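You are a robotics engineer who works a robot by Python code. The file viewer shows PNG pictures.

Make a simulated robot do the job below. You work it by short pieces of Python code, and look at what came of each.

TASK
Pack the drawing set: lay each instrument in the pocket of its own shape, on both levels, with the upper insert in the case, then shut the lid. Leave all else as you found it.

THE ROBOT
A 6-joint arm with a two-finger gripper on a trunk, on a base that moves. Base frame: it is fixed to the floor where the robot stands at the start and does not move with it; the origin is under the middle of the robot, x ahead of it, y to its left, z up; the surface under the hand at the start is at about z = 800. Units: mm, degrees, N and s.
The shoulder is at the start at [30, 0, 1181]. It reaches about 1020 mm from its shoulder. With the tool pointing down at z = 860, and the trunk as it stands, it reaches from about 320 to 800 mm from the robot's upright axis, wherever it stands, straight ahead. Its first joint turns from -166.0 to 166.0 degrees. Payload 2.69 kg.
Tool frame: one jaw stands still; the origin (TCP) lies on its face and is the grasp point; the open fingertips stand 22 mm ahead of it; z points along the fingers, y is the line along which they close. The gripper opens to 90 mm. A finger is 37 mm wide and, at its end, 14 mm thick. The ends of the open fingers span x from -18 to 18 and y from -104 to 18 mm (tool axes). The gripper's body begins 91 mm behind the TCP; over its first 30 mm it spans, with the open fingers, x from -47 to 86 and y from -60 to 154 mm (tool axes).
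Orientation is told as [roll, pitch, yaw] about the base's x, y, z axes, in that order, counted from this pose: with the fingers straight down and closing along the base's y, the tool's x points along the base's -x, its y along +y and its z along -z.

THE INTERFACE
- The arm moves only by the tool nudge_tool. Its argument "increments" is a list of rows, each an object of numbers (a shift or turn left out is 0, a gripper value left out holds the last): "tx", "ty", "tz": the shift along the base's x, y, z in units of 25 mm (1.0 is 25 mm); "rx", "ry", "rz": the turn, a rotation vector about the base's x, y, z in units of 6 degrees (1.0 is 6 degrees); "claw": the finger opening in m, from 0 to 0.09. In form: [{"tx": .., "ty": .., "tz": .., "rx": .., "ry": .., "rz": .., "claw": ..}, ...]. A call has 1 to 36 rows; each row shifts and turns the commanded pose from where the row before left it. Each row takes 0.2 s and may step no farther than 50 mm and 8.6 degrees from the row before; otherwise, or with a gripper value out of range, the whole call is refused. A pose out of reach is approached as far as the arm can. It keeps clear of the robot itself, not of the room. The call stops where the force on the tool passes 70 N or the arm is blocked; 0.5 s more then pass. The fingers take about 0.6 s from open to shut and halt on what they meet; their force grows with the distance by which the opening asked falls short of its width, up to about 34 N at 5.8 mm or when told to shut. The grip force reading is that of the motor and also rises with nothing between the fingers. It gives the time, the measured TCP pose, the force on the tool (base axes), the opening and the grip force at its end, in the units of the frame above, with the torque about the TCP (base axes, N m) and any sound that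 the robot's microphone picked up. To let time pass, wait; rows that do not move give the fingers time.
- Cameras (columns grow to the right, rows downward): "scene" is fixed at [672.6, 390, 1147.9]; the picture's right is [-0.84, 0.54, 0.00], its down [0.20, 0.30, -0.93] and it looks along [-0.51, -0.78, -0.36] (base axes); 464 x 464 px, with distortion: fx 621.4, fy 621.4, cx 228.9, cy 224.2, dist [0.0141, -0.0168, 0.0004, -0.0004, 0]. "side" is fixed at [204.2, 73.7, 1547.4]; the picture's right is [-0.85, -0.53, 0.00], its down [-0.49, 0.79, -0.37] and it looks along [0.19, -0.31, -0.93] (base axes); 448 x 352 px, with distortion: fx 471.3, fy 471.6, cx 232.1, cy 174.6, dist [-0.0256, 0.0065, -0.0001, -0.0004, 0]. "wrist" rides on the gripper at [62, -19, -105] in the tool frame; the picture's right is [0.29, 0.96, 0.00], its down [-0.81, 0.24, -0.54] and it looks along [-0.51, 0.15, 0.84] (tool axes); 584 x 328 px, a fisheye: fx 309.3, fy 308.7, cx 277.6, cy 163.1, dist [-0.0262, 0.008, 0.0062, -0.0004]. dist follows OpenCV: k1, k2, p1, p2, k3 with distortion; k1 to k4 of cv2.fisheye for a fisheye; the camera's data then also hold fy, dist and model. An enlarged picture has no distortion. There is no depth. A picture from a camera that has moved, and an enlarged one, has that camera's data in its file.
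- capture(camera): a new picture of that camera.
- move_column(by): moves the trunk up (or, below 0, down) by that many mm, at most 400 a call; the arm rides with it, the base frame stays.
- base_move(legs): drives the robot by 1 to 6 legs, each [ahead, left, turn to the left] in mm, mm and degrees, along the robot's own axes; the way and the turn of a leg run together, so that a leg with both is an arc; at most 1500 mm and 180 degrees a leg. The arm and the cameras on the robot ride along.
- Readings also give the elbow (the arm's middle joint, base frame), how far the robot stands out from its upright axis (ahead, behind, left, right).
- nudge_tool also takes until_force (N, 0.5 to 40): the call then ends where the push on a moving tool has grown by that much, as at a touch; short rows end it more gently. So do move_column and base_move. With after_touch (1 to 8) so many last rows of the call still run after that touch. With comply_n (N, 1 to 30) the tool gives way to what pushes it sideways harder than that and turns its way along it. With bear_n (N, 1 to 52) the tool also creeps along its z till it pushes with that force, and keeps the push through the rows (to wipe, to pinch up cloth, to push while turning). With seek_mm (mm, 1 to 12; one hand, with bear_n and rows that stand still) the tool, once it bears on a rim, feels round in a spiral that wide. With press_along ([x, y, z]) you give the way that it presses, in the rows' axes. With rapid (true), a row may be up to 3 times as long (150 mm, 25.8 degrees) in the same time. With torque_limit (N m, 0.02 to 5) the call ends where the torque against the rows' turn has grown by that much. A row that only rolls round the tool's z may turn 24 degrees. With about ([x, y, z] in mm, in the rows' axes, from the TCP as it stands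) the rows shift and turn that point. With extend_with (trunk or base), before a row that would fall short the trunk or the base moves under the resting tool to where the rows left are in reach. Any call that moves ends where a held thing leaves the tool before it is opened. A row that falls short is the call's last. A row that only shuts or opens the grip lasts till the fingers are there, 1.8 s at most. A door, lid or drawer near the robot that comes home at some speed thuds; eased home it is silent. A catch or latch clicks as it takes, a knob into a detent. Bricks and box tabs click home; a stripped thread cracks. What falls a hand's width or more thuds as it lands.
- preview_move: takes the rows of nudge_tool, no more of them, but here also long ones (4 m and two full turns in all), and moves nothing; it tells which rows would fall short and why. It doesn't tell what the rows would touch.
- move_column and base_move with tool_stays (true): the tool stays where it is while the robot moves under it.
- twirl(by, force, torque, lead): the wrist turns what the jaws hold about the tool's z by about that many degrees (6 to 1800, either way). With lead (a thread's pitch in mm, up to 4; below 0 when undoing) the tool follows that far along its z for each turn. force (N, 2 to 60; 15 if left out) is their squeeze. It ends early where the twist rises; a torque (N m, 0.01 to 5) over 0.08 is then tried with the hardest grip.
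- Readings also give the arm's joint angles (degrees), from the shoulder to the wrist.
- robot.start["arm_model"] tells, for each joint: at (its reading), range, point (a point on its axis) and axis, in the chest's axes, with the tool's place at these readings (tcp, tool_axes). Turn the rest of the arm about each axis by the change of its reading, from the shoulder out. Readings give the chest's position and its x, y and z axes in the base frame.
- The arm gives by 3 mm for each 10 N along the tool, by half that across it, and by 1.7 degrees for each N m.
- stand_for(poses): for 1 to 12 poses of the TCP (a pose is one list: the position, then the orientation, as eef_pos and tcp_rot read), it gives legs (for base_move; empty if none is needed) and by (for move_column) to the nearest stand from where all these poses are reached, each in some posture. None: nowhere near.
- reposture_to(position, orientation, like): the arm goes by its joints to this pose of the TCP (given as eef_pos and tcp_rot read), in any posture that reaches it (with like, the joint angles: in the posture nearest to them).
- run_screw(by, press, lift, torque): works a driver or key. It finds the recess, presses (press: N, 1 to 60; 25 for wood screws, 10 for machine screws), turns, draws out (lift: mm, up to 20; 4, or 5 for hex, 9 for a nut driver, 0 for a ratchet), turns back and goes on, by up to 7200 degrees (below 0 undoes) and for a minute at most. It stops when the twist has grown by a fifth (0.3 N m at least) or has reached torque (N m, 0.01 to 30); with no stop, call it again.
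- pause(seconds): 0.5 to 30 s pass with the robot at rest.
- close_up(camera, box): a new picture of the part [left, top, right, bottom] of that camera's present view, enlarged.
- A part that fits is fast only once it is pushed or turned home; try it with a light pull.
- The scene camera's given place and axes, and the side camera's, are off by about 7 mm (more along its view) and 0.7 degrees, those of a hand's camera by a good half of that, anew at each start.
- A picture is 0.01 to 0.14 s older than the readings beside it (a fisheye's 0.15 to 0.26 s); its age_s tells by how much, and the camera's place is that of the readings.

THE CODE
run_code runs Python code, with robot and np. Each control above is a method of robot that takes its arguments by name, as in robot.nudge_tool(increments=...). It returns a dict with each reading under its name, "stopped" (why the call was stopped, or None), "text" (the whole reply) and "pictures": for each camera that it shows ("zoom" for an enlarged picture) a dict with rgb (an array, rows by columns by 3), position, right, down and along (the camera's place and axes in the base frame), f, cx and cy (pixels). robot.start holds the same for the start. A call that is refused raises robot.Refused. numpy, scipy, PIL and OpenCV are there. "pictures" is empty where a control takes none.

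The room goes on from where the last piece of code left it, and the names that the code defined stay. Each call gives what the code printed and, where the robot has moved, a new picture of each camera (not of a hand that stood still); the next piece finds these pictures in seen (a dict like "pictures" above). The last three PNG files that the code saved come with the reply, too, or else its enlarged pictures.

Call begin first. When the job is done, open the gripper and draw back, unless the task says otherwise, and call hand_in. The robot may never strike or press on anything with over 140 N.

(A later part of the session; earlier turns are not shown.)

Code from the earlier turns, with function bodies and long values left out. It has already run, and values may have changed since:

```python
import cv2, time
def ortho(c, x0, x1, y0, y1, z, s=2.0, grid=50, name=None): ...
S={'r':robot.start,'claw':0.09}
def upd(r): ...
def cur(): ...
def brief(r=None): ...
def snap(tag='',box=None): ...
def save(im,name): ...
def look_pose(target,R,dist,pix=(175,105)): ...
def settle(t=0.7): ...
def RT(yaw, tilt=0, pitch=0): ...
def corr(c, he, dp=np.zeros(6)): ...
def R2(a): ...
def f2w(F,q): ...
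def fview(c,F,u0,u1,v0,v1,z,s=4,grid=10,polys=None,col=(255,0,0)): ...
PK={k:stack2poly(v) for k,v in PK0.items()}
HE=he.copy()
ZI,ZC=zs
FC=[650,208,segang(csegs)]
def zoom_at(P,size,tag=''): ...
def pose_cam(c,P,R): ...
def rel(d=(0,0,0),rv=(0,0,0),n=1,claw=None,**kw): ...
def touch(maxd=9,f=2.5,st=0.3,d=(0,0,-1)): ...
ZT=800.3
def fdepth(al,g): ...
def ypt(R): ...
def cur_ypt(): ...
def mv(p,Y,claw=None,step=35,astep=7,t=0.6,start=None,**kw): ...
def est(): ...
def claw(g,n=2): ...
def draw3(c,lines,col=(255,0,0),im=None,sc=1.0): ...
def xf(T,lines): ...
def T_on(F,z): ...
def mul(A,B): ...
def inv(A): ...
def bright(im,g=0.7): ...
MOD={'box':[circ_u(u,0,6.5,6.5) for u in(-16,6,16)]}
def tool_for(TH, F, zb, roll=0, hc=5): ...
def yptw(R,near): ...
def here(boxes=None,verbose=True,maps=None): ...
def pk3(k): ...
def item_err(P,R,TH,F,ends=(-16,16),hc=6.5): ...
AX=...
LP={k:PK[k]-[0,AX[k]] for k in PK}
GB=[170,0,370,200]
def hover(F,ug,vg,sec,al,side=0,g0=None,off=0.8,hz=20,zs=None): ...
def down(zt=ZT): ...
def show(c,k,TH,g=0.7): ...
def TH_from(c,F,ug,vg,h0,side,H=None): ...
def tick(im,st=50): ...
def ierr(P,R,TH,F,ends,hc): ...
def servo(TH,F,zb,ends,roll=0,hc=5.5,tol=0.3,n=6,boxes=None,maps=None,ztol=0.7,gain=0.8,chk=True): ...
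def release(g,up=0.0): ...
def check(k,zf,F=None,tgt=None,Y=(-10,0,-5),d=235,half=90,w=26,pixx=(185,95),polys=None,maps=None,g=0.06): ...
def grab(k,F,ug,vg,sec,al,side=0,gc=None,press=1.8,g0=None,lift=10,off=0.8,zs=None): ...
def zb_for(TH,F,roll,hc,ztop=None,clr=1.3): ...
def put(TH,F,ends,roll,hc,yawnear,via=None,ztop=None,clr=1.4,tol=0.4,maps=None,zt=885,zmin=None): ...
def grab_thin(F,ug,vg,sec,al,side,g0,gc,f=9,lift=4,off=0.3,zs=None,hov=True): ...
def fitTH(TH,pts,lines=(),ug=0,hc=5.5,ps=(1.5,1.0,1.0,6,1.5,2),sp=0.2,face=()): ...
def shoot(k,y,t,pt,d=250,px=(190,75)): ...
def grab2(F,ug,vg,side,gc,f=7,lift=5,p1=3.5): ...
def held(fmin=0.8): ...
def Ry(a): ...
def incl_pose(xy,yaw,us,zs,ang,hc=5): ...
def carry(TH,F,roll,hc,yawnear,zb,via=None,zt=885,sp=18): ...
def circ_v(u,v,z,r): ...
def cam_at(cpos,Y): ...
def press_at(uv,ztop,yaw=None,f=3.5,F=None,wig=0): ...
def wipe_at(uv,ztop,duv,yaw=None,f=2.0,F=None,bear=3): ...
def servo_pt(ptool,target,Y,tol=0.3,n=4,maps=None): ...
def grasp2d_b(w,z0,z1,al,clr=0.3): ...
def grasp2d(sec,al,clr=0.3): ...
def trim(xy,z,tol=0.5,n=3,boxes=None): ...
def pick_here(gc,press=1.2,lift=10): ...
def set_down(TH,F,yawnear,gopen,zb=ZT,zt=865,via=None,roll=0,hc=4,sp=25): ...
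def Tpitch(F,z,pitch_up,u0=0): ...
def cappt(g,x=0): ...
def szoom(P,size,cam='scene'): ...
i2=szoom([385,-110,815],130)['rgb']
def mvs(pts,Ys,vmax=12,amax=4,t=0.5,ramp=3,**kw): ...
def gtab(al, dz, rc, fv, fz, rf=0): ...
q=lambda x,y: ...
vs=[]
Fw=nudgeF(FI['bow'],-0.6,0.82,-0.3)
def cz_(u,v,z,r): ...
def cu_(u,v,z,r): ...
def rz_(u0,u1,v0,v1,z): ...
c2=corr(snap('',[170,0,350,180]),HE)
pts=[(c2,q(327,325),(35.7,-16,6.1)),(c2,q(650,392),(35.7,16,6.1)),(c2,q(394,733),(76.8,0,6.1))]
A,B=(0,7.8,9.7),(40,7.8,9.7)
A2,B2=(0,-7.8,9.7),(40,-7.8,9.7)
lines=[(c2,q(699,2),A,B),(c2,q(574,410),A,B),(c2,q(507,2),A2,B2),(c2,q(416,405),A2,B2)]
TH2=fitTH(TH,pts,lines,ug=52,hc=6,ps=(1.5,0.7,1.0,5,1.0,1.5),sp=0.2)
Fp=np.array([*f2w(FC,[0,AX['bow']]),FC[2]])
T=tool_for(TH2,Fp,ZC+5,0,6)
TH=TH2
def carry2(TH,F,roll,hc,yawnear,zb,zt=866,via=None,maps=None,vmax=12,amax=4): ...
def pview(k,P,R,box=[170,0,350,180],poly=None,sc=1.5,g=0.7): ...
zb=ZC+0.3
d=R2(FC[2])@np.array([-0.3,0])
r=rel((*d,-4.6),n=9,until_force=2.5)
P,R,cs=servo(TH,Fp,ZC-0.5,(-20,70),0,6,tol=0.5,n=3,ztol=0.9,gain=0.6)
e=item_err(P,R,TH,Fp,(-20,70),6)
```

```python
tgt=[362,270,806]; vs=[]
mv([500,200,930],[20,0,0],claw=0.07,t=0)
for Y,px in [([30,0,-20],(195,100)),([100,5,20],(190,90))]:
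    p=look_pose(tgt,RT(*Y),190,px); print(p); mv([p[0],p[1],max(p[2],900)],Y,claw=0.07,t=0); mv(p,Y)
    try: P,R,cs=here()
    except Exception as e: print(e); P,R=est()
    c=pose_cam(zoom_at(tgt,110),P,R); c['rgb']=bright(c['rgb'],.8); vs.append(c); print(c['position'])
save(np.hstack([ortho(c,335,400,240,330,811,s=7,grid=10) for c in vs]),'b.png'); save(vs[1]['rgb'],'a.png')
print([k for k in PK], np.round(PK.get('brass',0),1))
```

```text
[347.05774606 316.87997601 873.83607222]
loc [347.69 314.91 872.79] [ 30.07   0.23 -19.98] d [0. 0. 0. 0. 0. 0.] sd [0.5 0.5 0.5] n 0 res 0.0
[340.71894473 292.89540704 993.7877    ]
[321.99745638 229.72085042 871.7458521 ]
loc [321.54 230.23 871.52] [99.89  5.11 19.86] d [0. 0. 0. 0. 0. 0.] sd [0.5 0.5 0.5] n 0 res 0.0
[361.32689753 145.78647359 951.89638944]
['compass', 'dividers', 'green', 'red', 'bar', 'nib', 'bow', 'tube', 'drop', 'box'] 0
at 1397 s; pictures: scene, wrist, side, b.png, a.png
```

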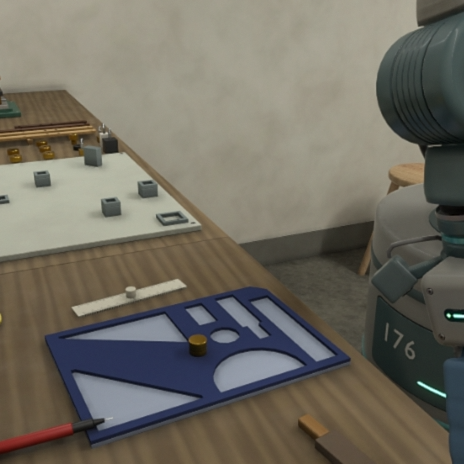

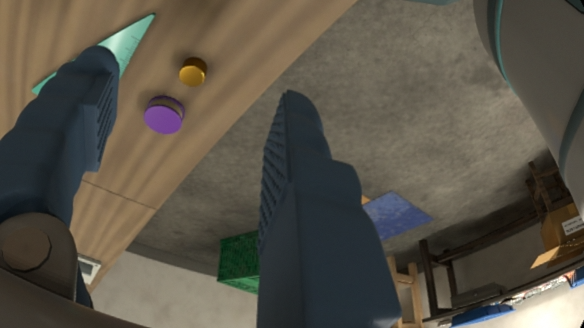

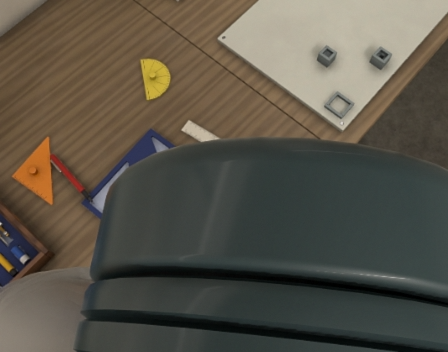

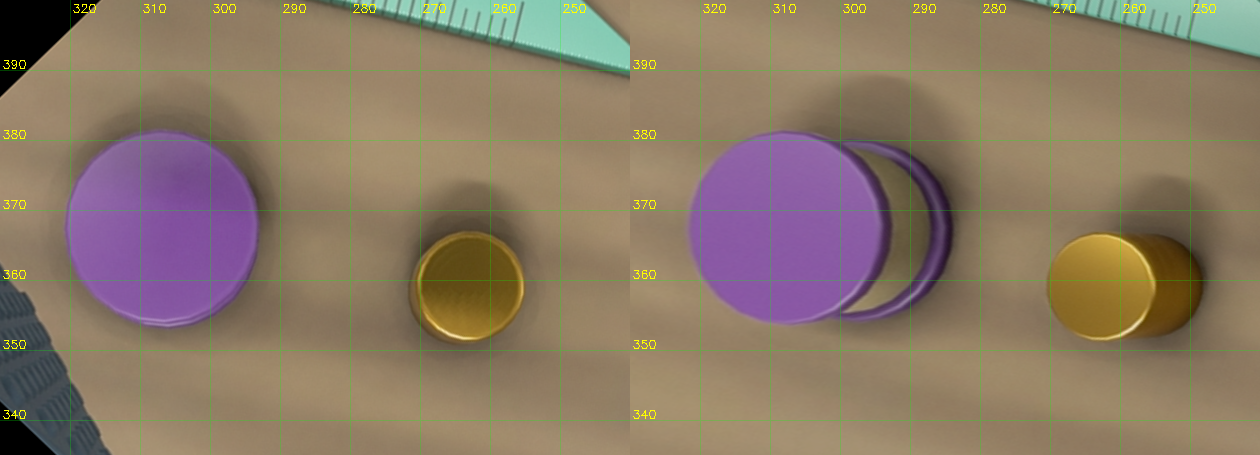

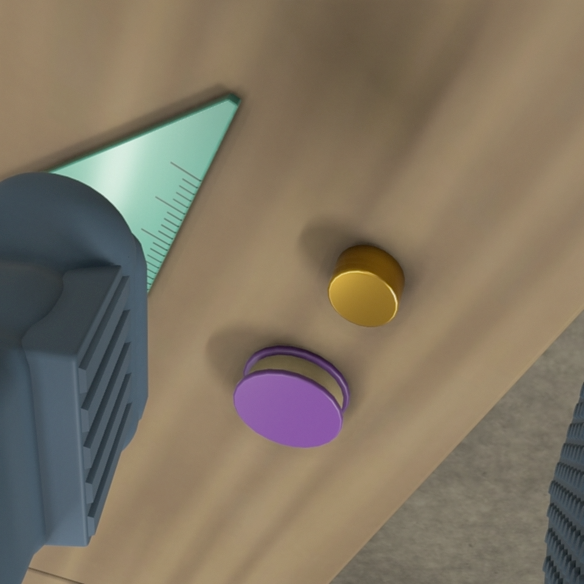

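```python
MOD['brass']=[cz_(0,0,10,7.6),cz_(0,0,0.3,7.7)]
def pick2(gmid,gc,press=1.5,lift=11,zt=ZT):
    K=S['pick']; S['gheld']=None; S['stop']=None
    down(zt)
    if gmid:
        claw(gmid,n=2); touch(4,f=2.5)
    upd(robot.nudge_tool(increments=[{'tz':-press/25},{},{'claw':gc/1000},{},{},{}])); brief(); settle(0.5)
    try: P,R,cs=here()
    except Exception as e: P,R=est()
    c1=pose_cam(snap('',GB),P,R); print('H at grip',round(P[2]-zt,1))
    r=rel((0,0,lift),n=5); print(r['stopped']); settle(0.5); brief(); S['gheld']=S['r']['finger_gap']; S['stop']=r['stopped']; held()
    return c1
Fr=np.array([359.2,262.8,80.])
hover(Fr,0,0,('b',15.8,0,9.6),19,0,g0=22,off=1.0,hz=14,zs=880)
c=corr(snap('',GB),HE); i0=draw3(dict(c,rgb=bright(c['rgb'],.7)),xf(T_on(Fr,ZT),MOD['brass']))
c1=pick2(18,12.8); TH=TH_from(c1,Fr,0,0,S['pick']['G']['h0'],0)
c2=corr(snap('',GB),HE)
save(np.hstack([i0,show(c2,'brass',TH)]),'a.png')
```

```text
{'g': 15.1, 'H': 21.1, 'h0': -3.9, 'beta': 0.0, 'cz': 7.9, 'cf': 0.3, 'cm': 0.5} g0 22
touch True H 25.0 expected 24.3 xy err [ 0.1 -0.3] F [-0.6, -0.5, 0.4]
t 1410.8 pos [353.7, 264.4, 822.9] rot [19.1, 0.1, 80.1] F [-0.7, 0.0, 3.9] T [0.03, 0.06, -0.02] gap 13.8 gf 7.2 stop None
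loc [352.92 263.68 823.16] [ 8.005e+01  1.909e+01 -4.000e-02] d [0. 0. 0. 0. 0. 0.] sd [0.5 0.5 0.5] n 0 res 0.0
H at grip 22.9
None
t 1413.1 pos [353.1, 263.2, 832.1] rot [19.0, 0.1, 80.1] F [-0.5, -0.1, -0.9] T [0.01, 0.0, -0.02] gap 13.8 gf 6.9 stop None
at 1413 s; pictures: scene, wrist, side, a.png
```

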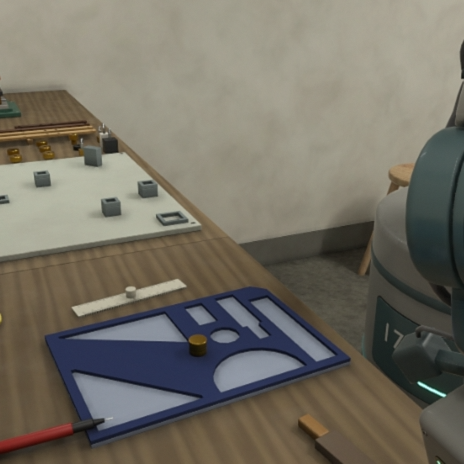

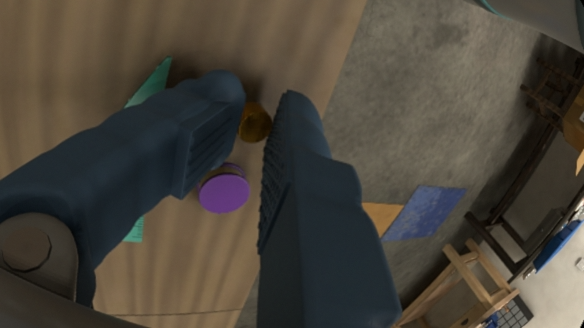

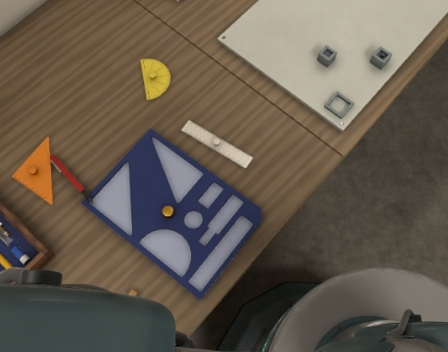

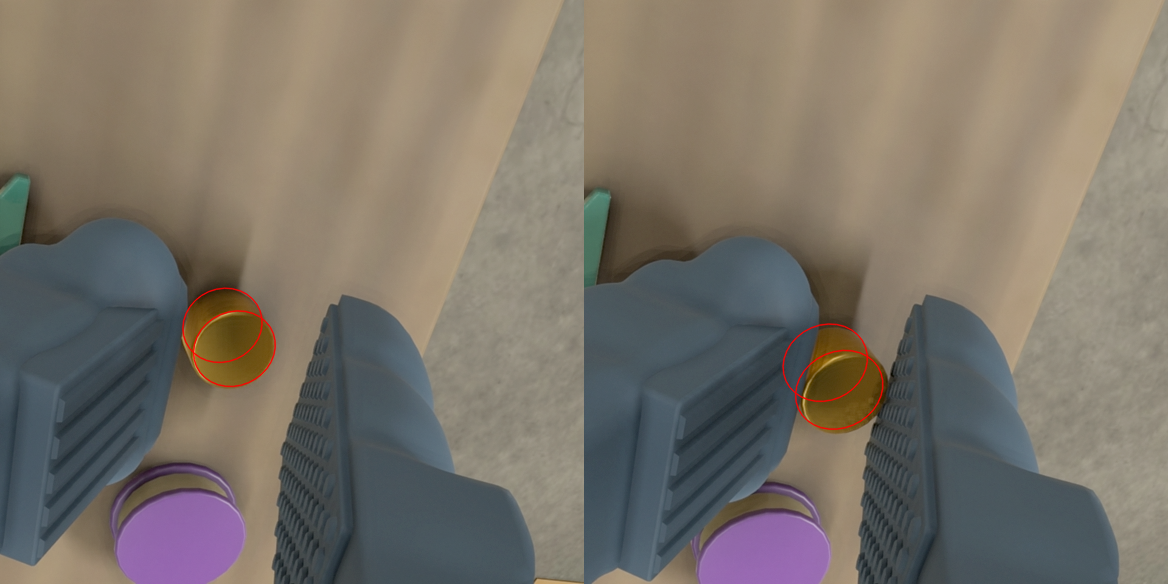

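```python
BB=[215,70,315,170]; i1=corr(snap('',BB),HE)
p0=cur()[0]
mvs([[375,215,836],[490,205,836]],[[60,19,0],[-9.6,19,0]]); held(); brief()
i2=corr(snap('',BB),HE)
save(np.hstack([show(i1,'brass',TH,.6),show(i2,'brass',TH,.6)]),'a.png')
```

```text
t 1415.2 pos [378.5, 216.5, 835.3] rot [19.4, 0.0, 59.6] F [0.5, -0.4, -0.3] T [0.02, 0.02, 0.0] gap 12.1 gf 0.1 stop stopped in row 9: the held thing left the tool; the commanded pose is now the measured one
Traceback (most recent call last):
  File "code150", line 3, in <module>
    mvs([[375,215,836],[490,205,836]],[[60,19,0],[-9.6,19,0]]); held(); brief()
                                                                ~~~~^^
  File "code67", line 5, in held
    raise RuntimeError(f"grip lost: gap {r['finger_gap']} force {r['grasp_force']}")
RuntimeError: grip lost: gap 12.6 force 0.1
at 1416 s; pictures: scene, wrist, side, 2303_zoom.png
```

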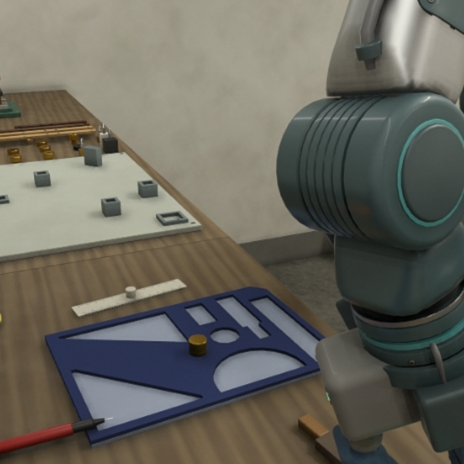

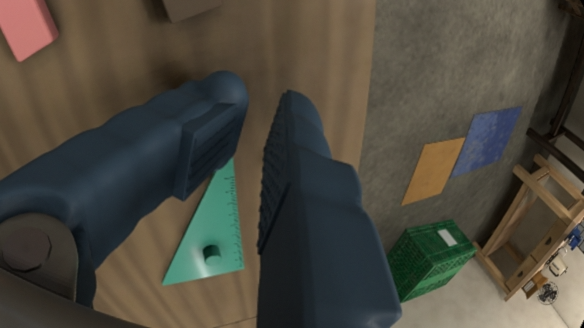

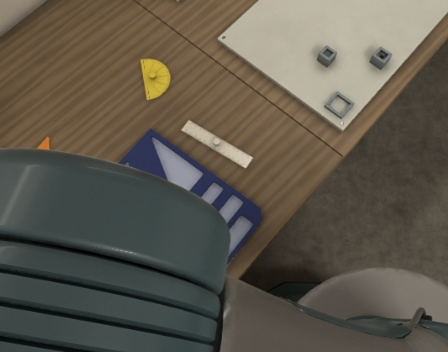

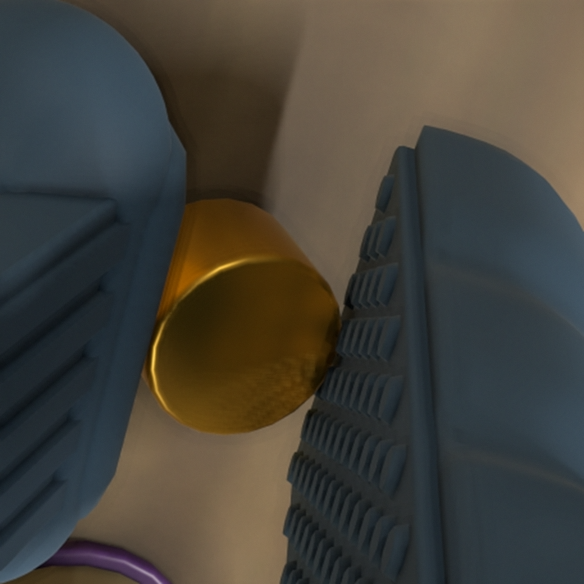

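```python
S['gheld']=None; S['stop']=None
print(S['r']['text'][-600:])
mv([380,217,900],cur_ypt(),claw=0.08)
Y=[50,0,-15]; p=look_pose([385,225,803],RT(*Y),290,(195,110)); mv(p,Y)
c=corr(snap(),HE); save(cv2.resize(bright(c['rgb'],.8),None,fx=2,fy=2,interpolation=cv2.INTER_CUBIC),'a.png')
```

```text
t: 1415.7
eef_pos: [378.6, 216.5, 835.3]
tcp_rot: [19.5, 0.1, 59.7]
ft_force: [-0.4, -0.1, -0.3]
mean force: [-0.29, 0.32, -0.08]
torque: [-0.01, -0.01, 0.03]
finger_gap: 12.6
grasp_force: 0.1
joint angles: [-23.1, 31.5, 0.0, 121.9, 24.1, 40.9, -56.9]
elbow: [256.0, 98.9, 1380.6]
trunk travel left (down, up): [-123.0, 417.0]
robot x, y, heading: [-1.0, 0.2, -0.1]
stands out: [495.0, 270.0, 321.0, 270.0]
chest position: [1.4, 1.4, 1053.4]
chest axes: [[1.0, 0.0, -0.0026], [0.0, 1.0, -0.001], [0.0026, 0.001, 1.0]]
at 1419 s; pictures: scene, wrist, side, a.png
```

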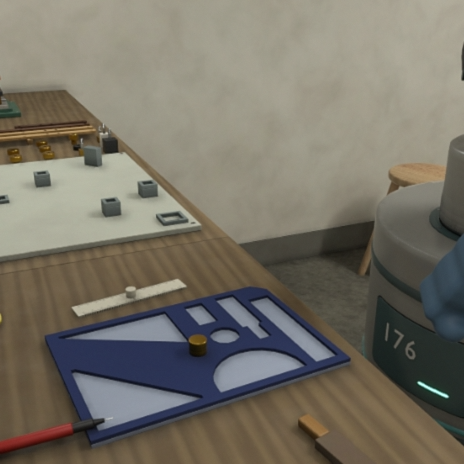

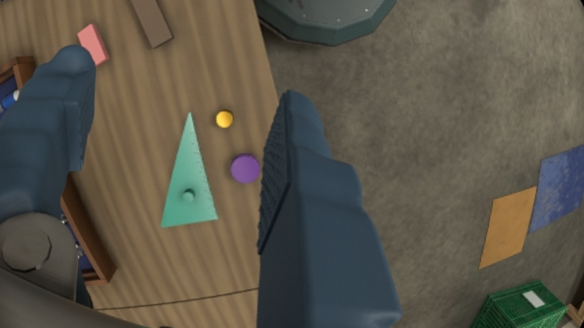

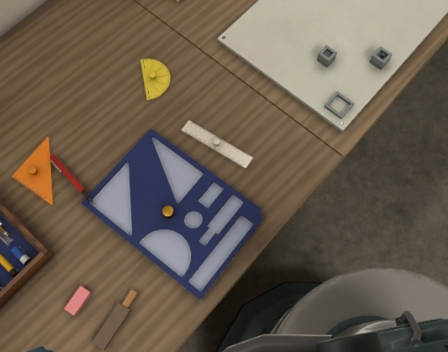

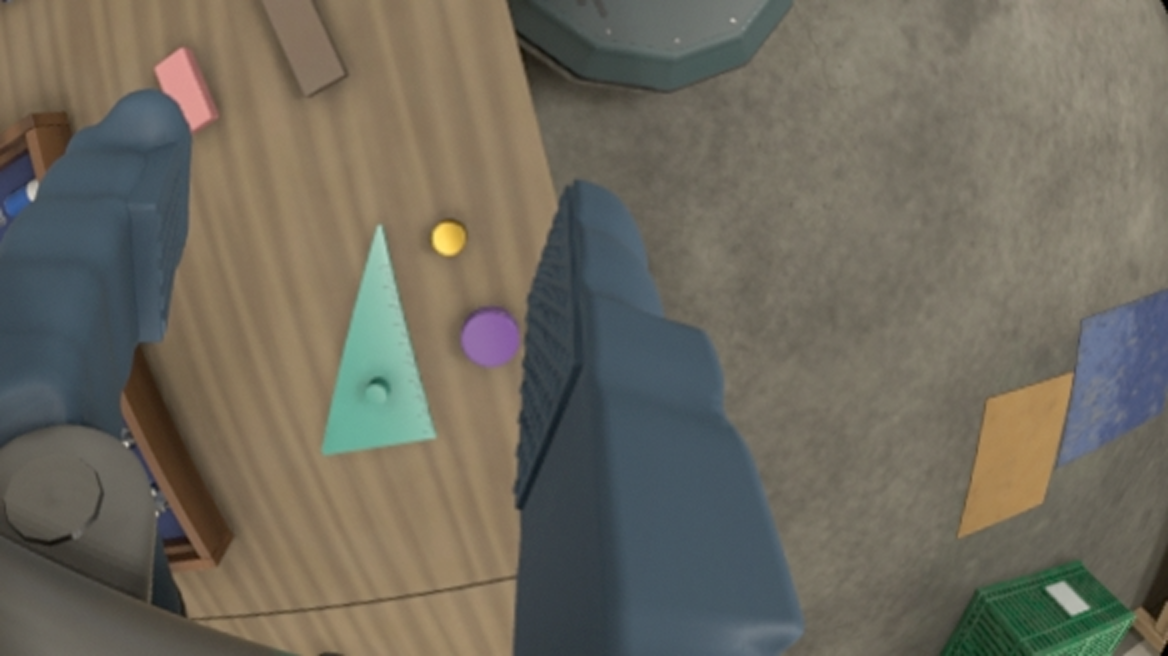

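```python
Y=[0,0,-20]; p=look_pose([385,215,806],RT(*Y),230,(195,100)); mv(p,Y,claw=0.08)
P,R,cs=here(); c=pose_cam(zoom_at([385,215,806],170),P,R); c['rgb']=bright(c['rgb'],.8); print(c['position'])
save(np.hstack([ortho(c,340,420,140,300,810.3,s=5,grid=10)]),'b.png'); cB=c
```

```text
loc [393.9  270.14 911.23] [ 2.000e-02 -4.000e-02 -2.027e+01] d [0. 0. 0. 0. 0. 0.] sd [0.5 0.5 0.5] n 0 res 0.0
[ 377.49974416  255.08484148 1032.38309621]
at 1422 s; pictures: scene, wrist, side, b.png
```

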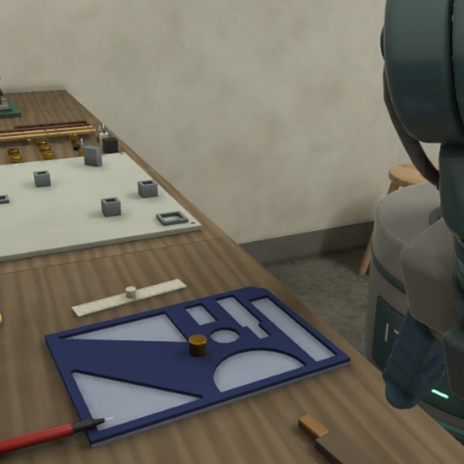

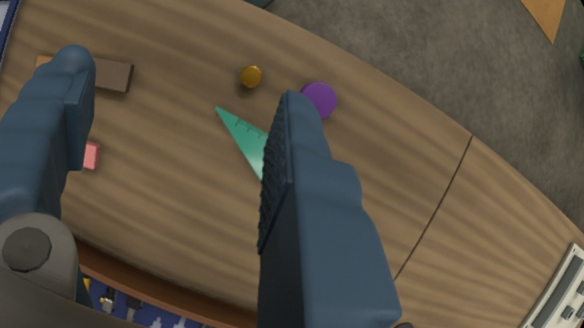

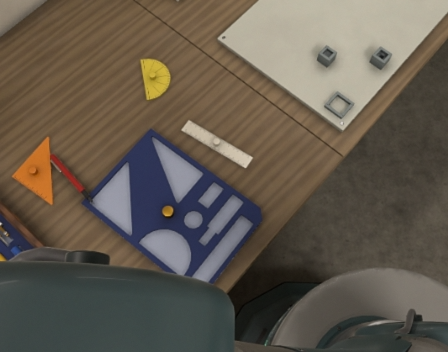

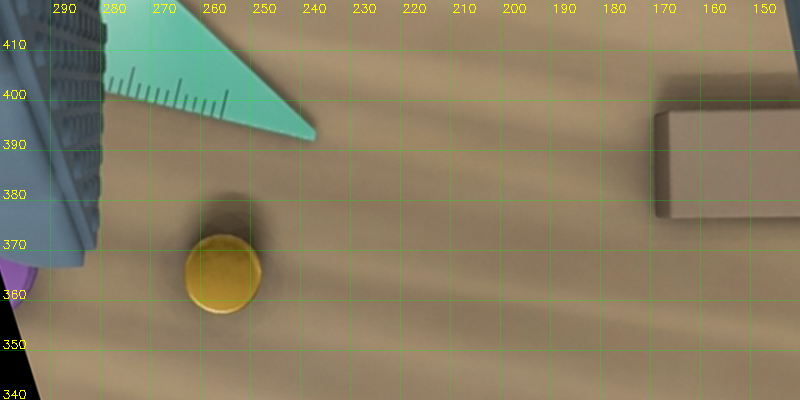

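```python
Fr=np.array([365.0,255.4,0.])
hover(Fr,0,0,('b',15.8,0,9.4),21,0,g0=20.5,off=1.0,hz=14,zs=880)
K=S['pick']; down(); claw(17,n=2); touch(4,f=2.0)
upd(robot.nudge_tool(increments=[{'tz':-0.6/25},{},{'claw':0.0133},{},{},{}])); brief(); settle(0.5)
P,R=est(); print('H',P[2]-ZT); i1=corr(snap('',BB),HE)
r=rel((0,0,0.8),n=1)
r=rel((0,-50,0),n=10,until_force=6); print(r['stopped']); r=rel((22.3,-13,0),n=6,until_force=6); print(r['stopped']); settle(0.5); brief()
i2=corr(snap('',BB),HE); print(i2['P'])
save(bright(np.hstack([i1['rgb'],i2['rgb']]),.6),'a.png')
```

```text
{'g': 14.8, 'H': 21.4, 'h0': -3.3, 'beta': 0.0, 'cz': 7.7, 'cf': 0.8, 'cm': 0.3} g0 20.5
touch True H 23.9 expected 24.5 xy err [1. 1.] F [-1.2, 0.6, 1.1]
t 1437.3 pos [366.9, 265.0, 826.4] rot [21.2, 0.0, -0.3] F [-0.1, -1.1, 0.0] T [0.0, -0.01, 0.01] gap 13.4 gf 0.0 stop stopped in row 6: the held thing left the tool; the commanded pose is now the measured one
H 25.722851544730474
None
None
t 1442.9 pos [387.5, 201.4, 827.2] rot [21.2, 0.0, -0.3] F [0.2, -0.5, -0.3] T [-0.01, 0.02, 0.01] gap 13.4 gf 0.1 stop None
[388.38678841 200.65465456 826.90994885]
at 1443 s; pictures: scene, wrist, side, a.png
```

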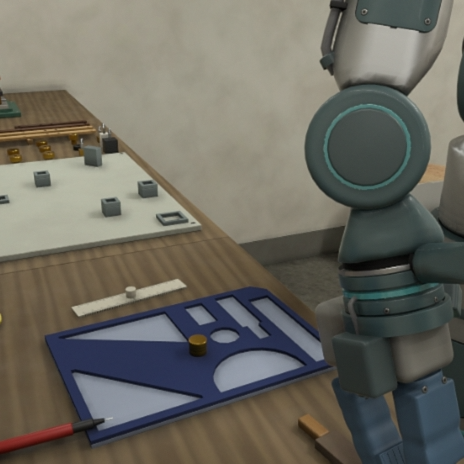

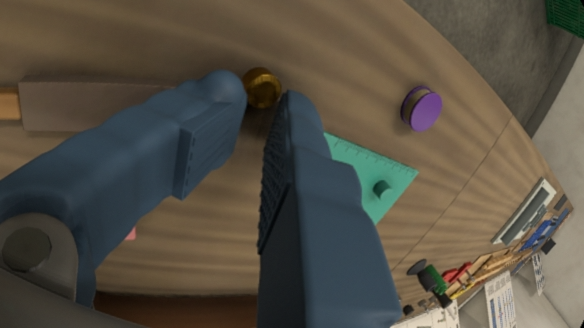

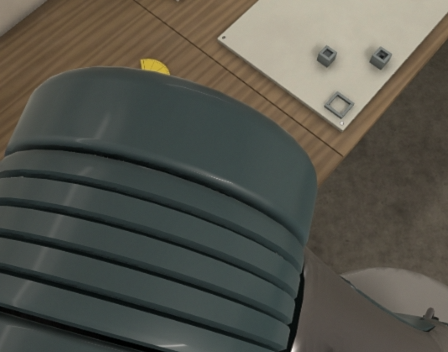

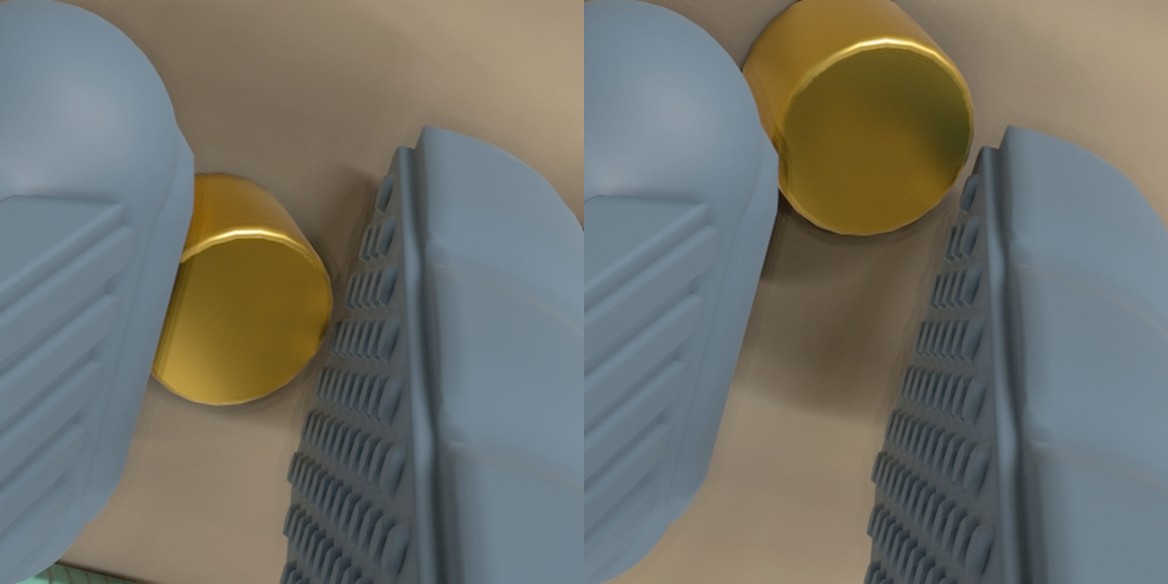

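```python
claw(24,n=2); rel((0,0,25),n=3); settle(0.5)
Y=[0,0,-20]; p=look_pose([380,185,806],RT(*Y),190,(205,100)); mv(p,Y,claw=0.07)
P,R,cs=here(); c=pose_cam(zoom_at([380,185,806],100),P,R); c['rgb']=bright(c['rgb'],.8); print(c['position'])
save(np.hstack([ortho(c,350,410,140,225,810.3,s=9,grid=5)]),'b.png'); cB=c
```

```text
loc [390.04 228.92 874.28] [  0.03   0.27 -19.64] d [0. 0. 0. 0. 0. 0.] sd [0.5 0.5 0.5] n 0 res 0.0
[372.26484543 213.27807881 995.16332789]
at 1448 s; pictures: scene, wrist, side, b.png
```

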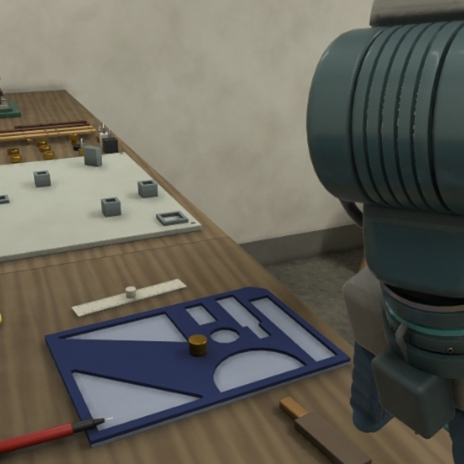

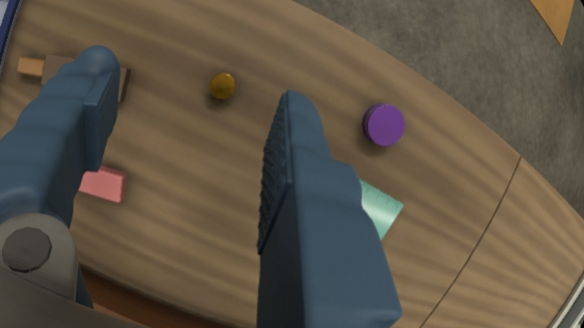

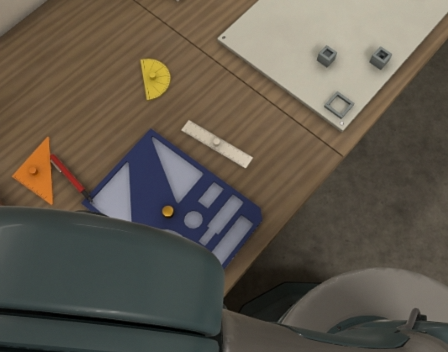

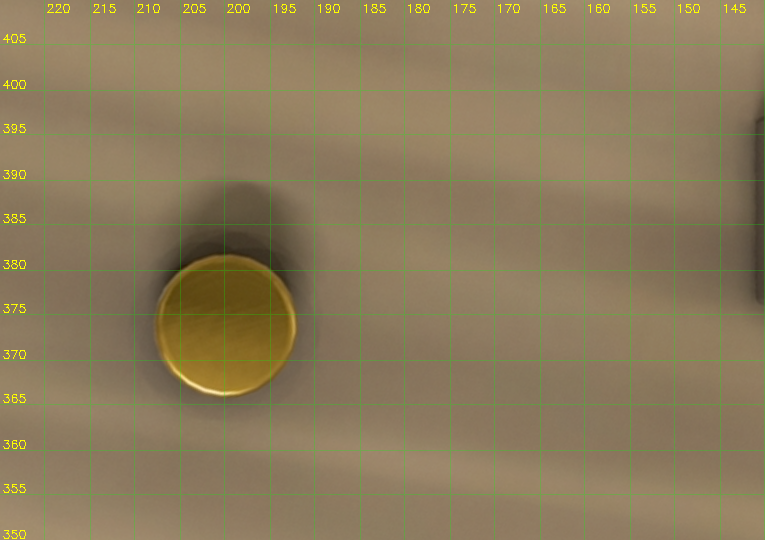

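```python
def HH(tag=''):
    P,R=est(); r=S['r']; print(tag,'H',round(P[2]-ZT,1),'xy',np.round(P[:2],1),'gap',r['finger_gap'],'gf',r['grasp_force'],'F',r['ft_force'],'stop',(r['stopped'] or '')[:50])
Fr=np.array([373.9,199.8,0.])
hover(Fr,0,0,('b',15.8,0,9.4),21,0,g0=20,off=0.8,hz=14,zs=875)
K=S['pick']; down(); HH('down')
claw(17,n=2); HH('17'); r=touch(4,f=2.0); HH('touch'); settle(0.5); HH('settled')
upd(robot.nudge_tool(increments=[{'tz':-0.8/25},{},{}])); HH('press')
claw(13.3,n=4); HH('shut')
i1=corr(snap('',BB),HE); save(bright(i1['rgb'],.6),'a.png')
```

```text
{'g': 14.8, 'H': 21.4, 'h0': -3.3, 'beta': 0.0, 'cz': 7.7, 'cf': 0.8, 'cm': 0.3} g0 20
touch True H 24.4 expected 24.2 xy err [-0.1 -1. ] F [0.6, -0.3, -0.2]
down H 24.4 xy [373.8 202.9] gap 19.9 gf 0.1 F [0.6, -0.3, -0.2] stop 
17 H 24.2 xy [373.6 202.9] gap 17.1 gf 0.0 F [0.3, 0.2, -0.2] stop 
touch H 22.7 xy [373.4 203.3] gap 16.9 gf 0.0 F [-0.8, 0.1, 0.7] stop stopped in row 9: the force on the tool changed by
settled H 22.8 xy [373.4 203.3] gap 16.9 gf 0.0 F [0.7, -1.1, 0.4] stop 
press H 23.3 xy [373.1 204.3] gap 17.1 gf 0.1 F [0.8, -0.1, 1.2] stop 
shut H 22.8 xy [373.3 203.9] gap 13.9 gf 3.4 F [-1.1, 1.2, 2.8] stop
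at 1462 s; pictures: scene, wrist, side, a.png
```

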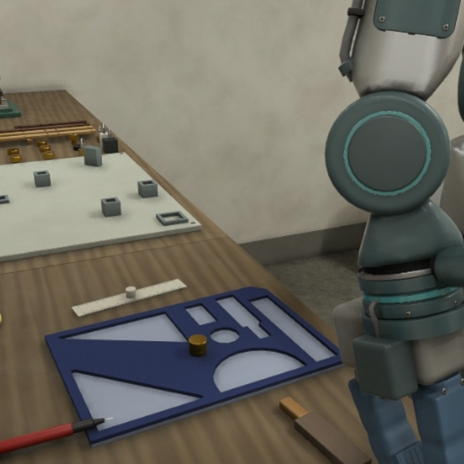

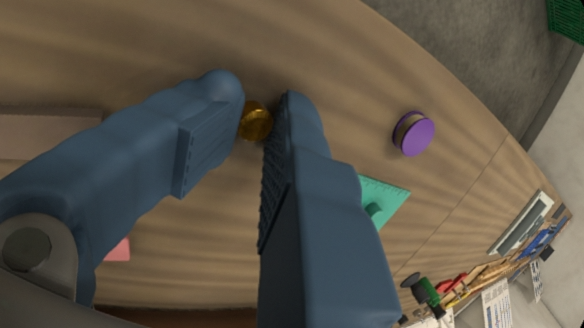

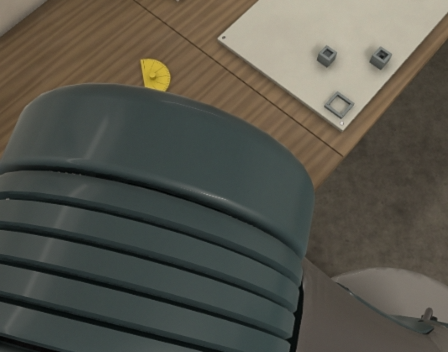

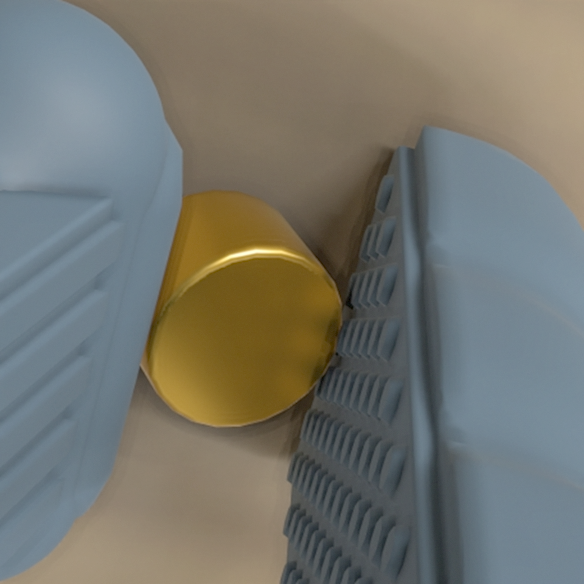

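```python
claw(17,n=2); upd(robot.nudge_tool(increments=[{'tz':-1.0/25},{'tz':-1.0/25},{},{}])); HH('press')
claw(13.9,n=4); HH('shut')
i1=corr(snap('',BB),HE); save(bright(i1['rgb'],.6),'a.png')
```

```text
press H 22.1 xy [373.7 203.2] gap 16.0 gf 0.1 F [1.9, 0.4, 7.3] stop 
shut H 22.1 xy [372.8 203.5] gap 14.1 gf 3.1 F [0.4, 0.7, 4.6] stop
at 1465 s; pictures: scene, wrist, side, a.png
```

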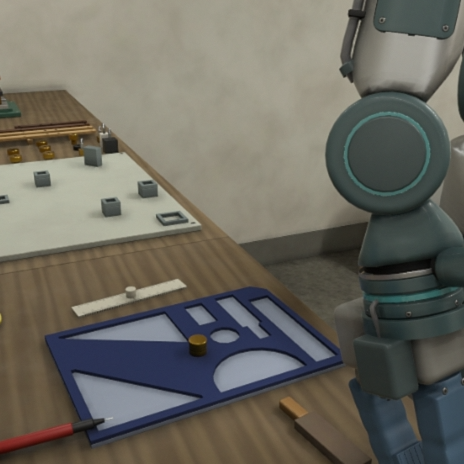

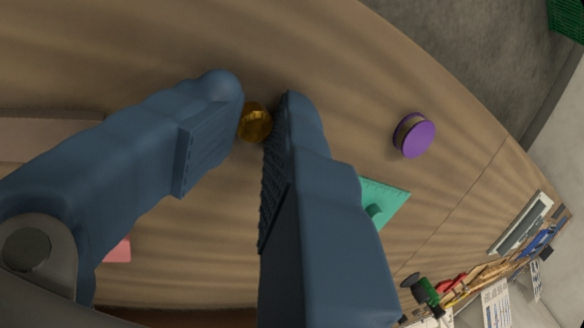

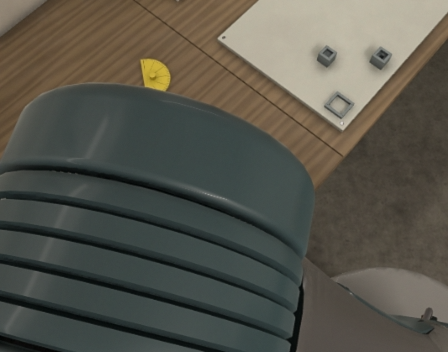

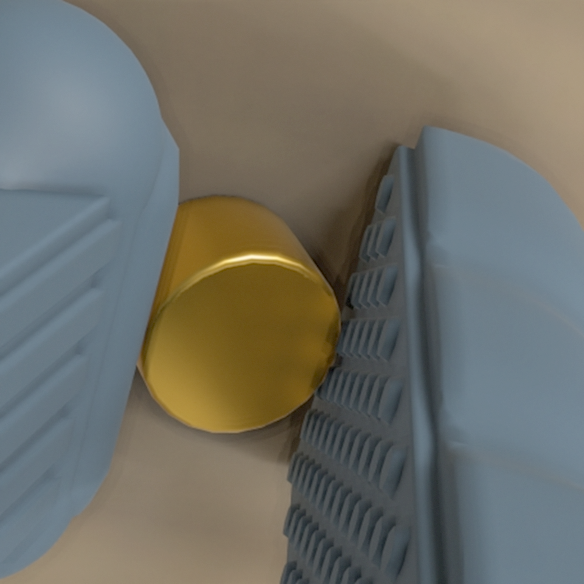

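```python
S['gheld']=S['r']['finger_gap']; S['stop']=None
rel((0,0,1.3),n=2); HH('unload')
r=rel((13.0,-34,0),n=9,until_force=5); settle(0.5); HH('slid'); held()
c=corr(snap('',[150,20,330,200]),HE); c['rgb']=bright(c['rgb'],.7)
save(np.hstack([ortho(c,360,410,120,190,810.3,s=9,grid=5),ortho(c,360,410,120,190,808.3,s=9,grid=5)]),'a.png'); save(c['rgb'],'b.png')
```

```text
unload H 21.5 xy [374.2 204.5] gap 14.1 gf 3.6 F [-0.1, -0.1, 0.6] stop 
slid H 21.7 xy [386.3 169.1] gap 14.1 gf 3.1 F [-0.2, 0.0, 0.0] stop
at 1468 s; pictures: scene, wrist, side, a.png, b.png
```

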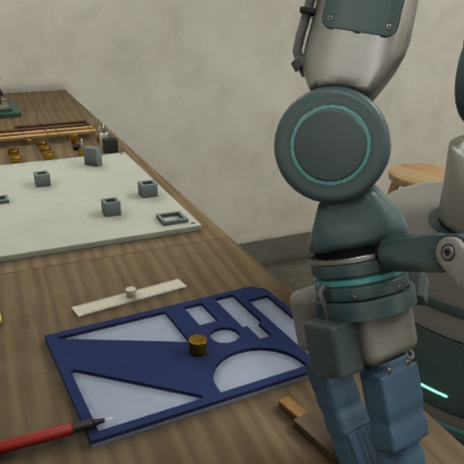

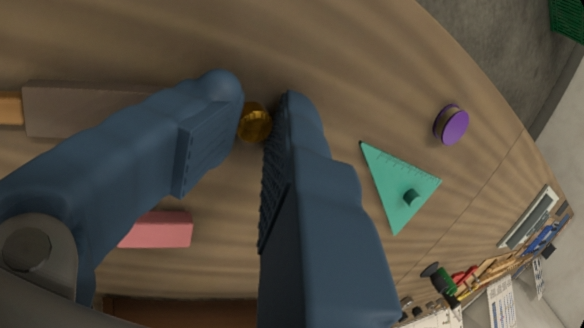

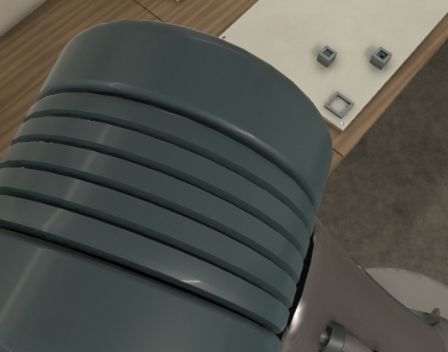

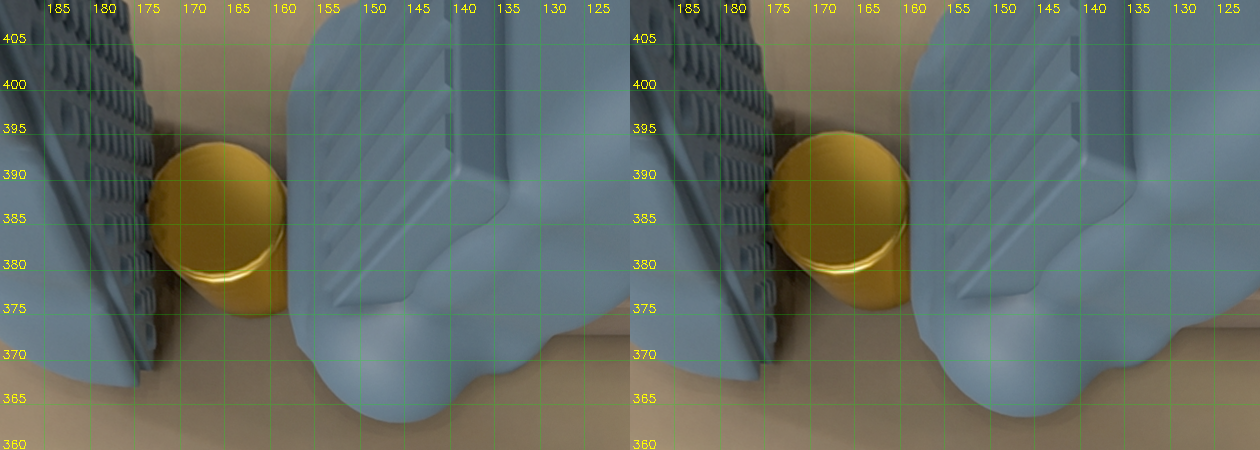

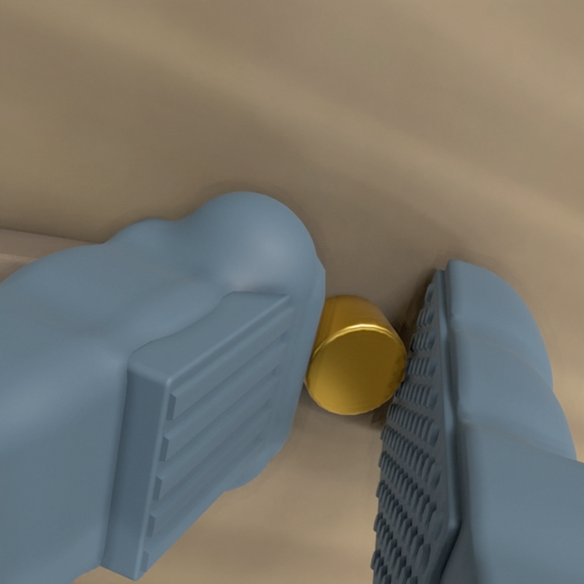

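```python
r=rel((0,0,10),n=6); held()
w=np.minimum(1,np.minimum(np.arange(1,17),np.arange(16,0,-1))/5); w=w/w.sum()
r=upd(robot.nudge_tool(increments=[{'tx':0.7*x/25,'ty':-36.2*x/25} for x in w])); S['stop']=r['stopped']; HH('over'); held()
r=touch(4,f=1.5); HH('touch'); S['gheld']=None
release(18,0.8); rel((0,0,8),n=3); rel((0,0,25),n=2); settle(0.5)
c=corr(zoom_at([387,130,815],70),HE); c['rgb']=bright(c['rgb'],.7)
save(np.hstack([ortho(c,360,410,100,160,818.3,s=9,grid=5),ortho(c,360,410,100,160,808.3,s=9,grid=5)]),'a.png')
```

```text
over H 30.9 xy [386.5 133.2] gap 14.1 gf 2.7 F [-0.6, 0.3, -0.3] stop 
touch H 30.7 xy [386.1 132.6] gap 14.1 gf 3.3 F [-0.4, -0.4, 1.9] stop stopped in row 6: the force on the tool changed by
t 1475.8 pos [387.7, 133.8, 832.9] rot [20.8, 0.0, 0.2] F [-1.4, 0.3, 2.3] T [-0.01, 0.0, 0.0] gap 17.4 gf 0.0 stop None
at 1479 s; pictures: scene, wrist, side, a.png
```

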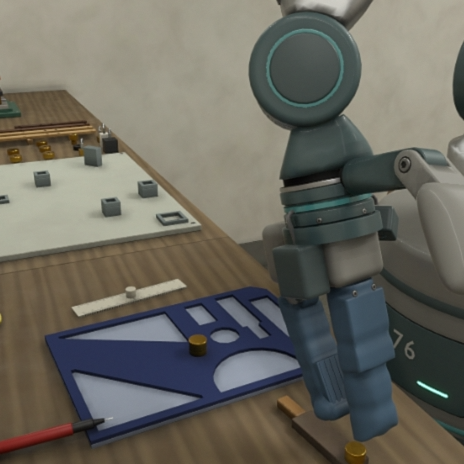

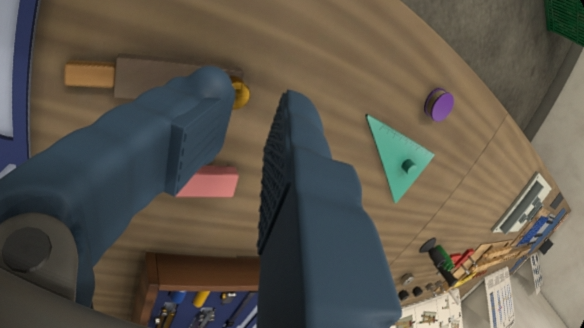

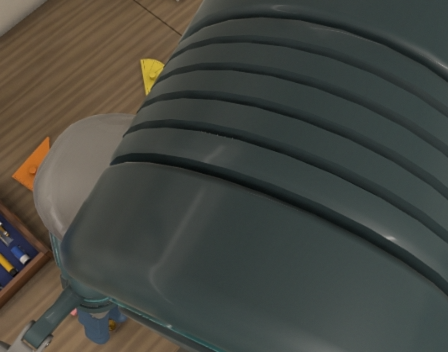

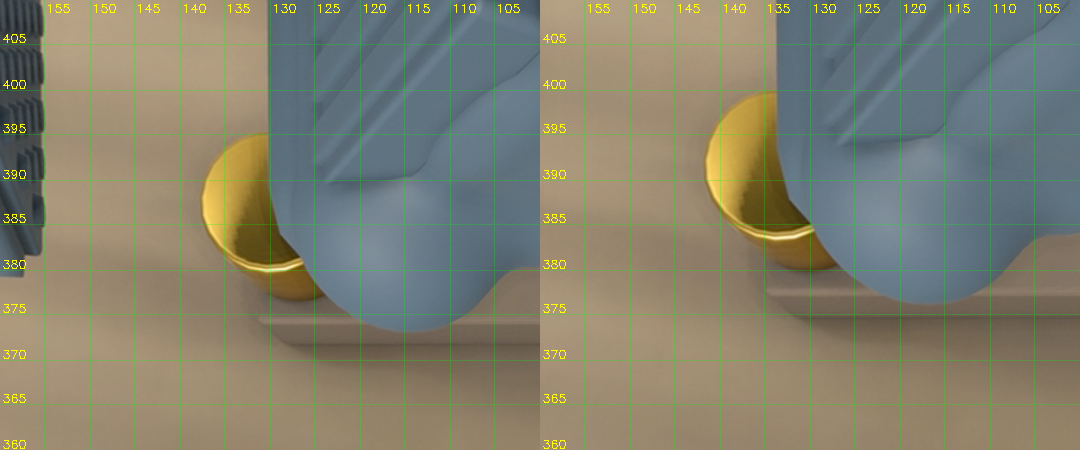

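```python
ZB=808.4; Fr=np.array([387.3,129.8,0.]); al=7
mv([387.3,137.8,ZB+18.3+22],[0,al,0],claw=0.020); 
mv([387.3,137.8,ZB+18.3+3],[0,al,0],start=est(),step=5,until_force=3)
r=touch(6,f=1.8); HH('touch'); print(fdepth(al,20),fdepth(al,15.5))
claw(17,n=2); r=touch(3,f=1.8); HH('touch2')
upd(robot.nudge_tool(increments=[{'tz':-0.8/25},{},{'claw':0.013},{},{},{}])); HH('shut')
c1=corr(snap('',BB),HE); S['gheld']=S['r']['finger_gap']; S['stop']=None
P,R=c1['P'].copy(),c1['R']; H=P[2]-ZB
TH=mul(inv((P,R)),T_on([387.3,P[1]+(H-9.6)*np.tan(np.radians(al))-7.9,0],ZB))
r=rel((0,0,10),n=5); settle(0.5); HH('lift'); held()
c2=corr(snap('',BB),HE)
save(np.hstack([show(c1,'brass',TH,.6),show(c2,'brass',TH,.6)]),'a.png')
```

```text
touch H 28.5 xy [386.5 138.2] gap 20.1 gf 0.0 F [1.6, -0.2, 0.6] stop stopped in row 8: the force on the tool changed by
(np.float64(21.836015336109085), np.float64(18.351930927645636)) (np.float64(21.836015336109085), np.float64(16.592268923903468))
touch2 H 26.3 xy [387.1 138.1] gap 16.7 gf 0.1 F [0.3, 1.1, 0.6] stop stopped in row 4: the force on the tool changed by
shut H 26.6 xy [386.9 138.1] gap 14.7 gf 9.1 F [-0.4, 0.0, 0.6] stop 
lift H 36.1 xy [387.2 136.9] gap 14.7 gf 9.2 F [0.1, -0.6, -0.6] stop
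at 1490 s; pictures: scene, wrist, side, a.png
```

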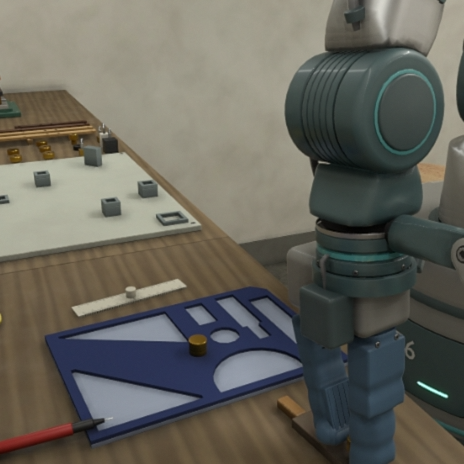

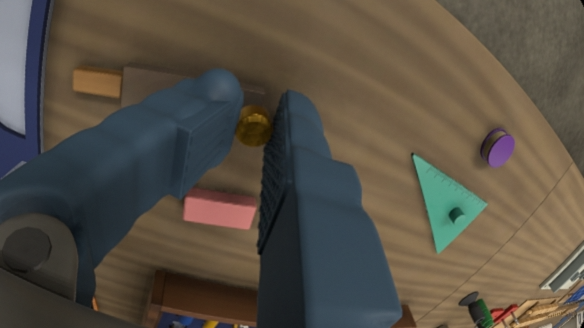

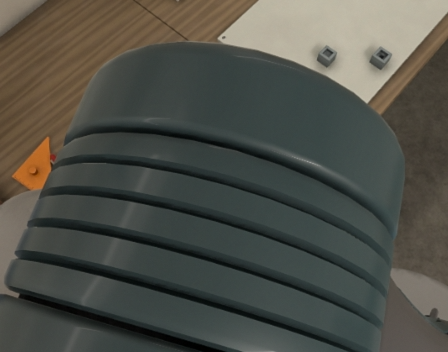

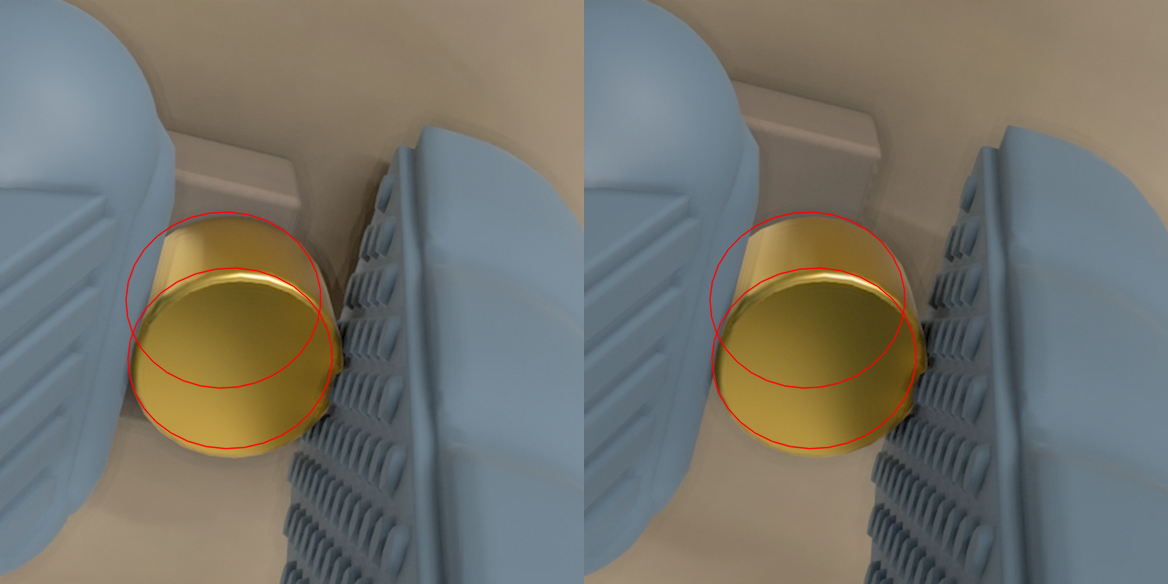

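```python
mvs([[420,180,838],[500,200,838]],[[-3,7,0],[-9.6,7,0]]); held(); brief()
i2=corr(snap('',BB),HE)
dd=np.abs(i2['rgb'].astype(int)-c2['rgb'].astype(int)).sum(2)
TH=mul(inv((c1['P'],c1['R'])),T_on([387.5,c1['P'][1]+(c1['P'][2]-809.5-9.6)*np.tan(np.radians(al))-7.6,0],809.5))
save(np.hstack([show(c2,'brass',TH,.6),show(i2,'brass',TH,.6)]),'a.png')
```

```text
t 1494.0 pos [498.7, 202.2, 837.7] rot [7.3, 0.0, -9.5] F [-0.6, -0.4, 0.4] T [-0.01, 0.01, 0.0] gap 14.7 gf 8.9 stop None
at 1494 s; pictures: scene, wrist, side, a.png
```

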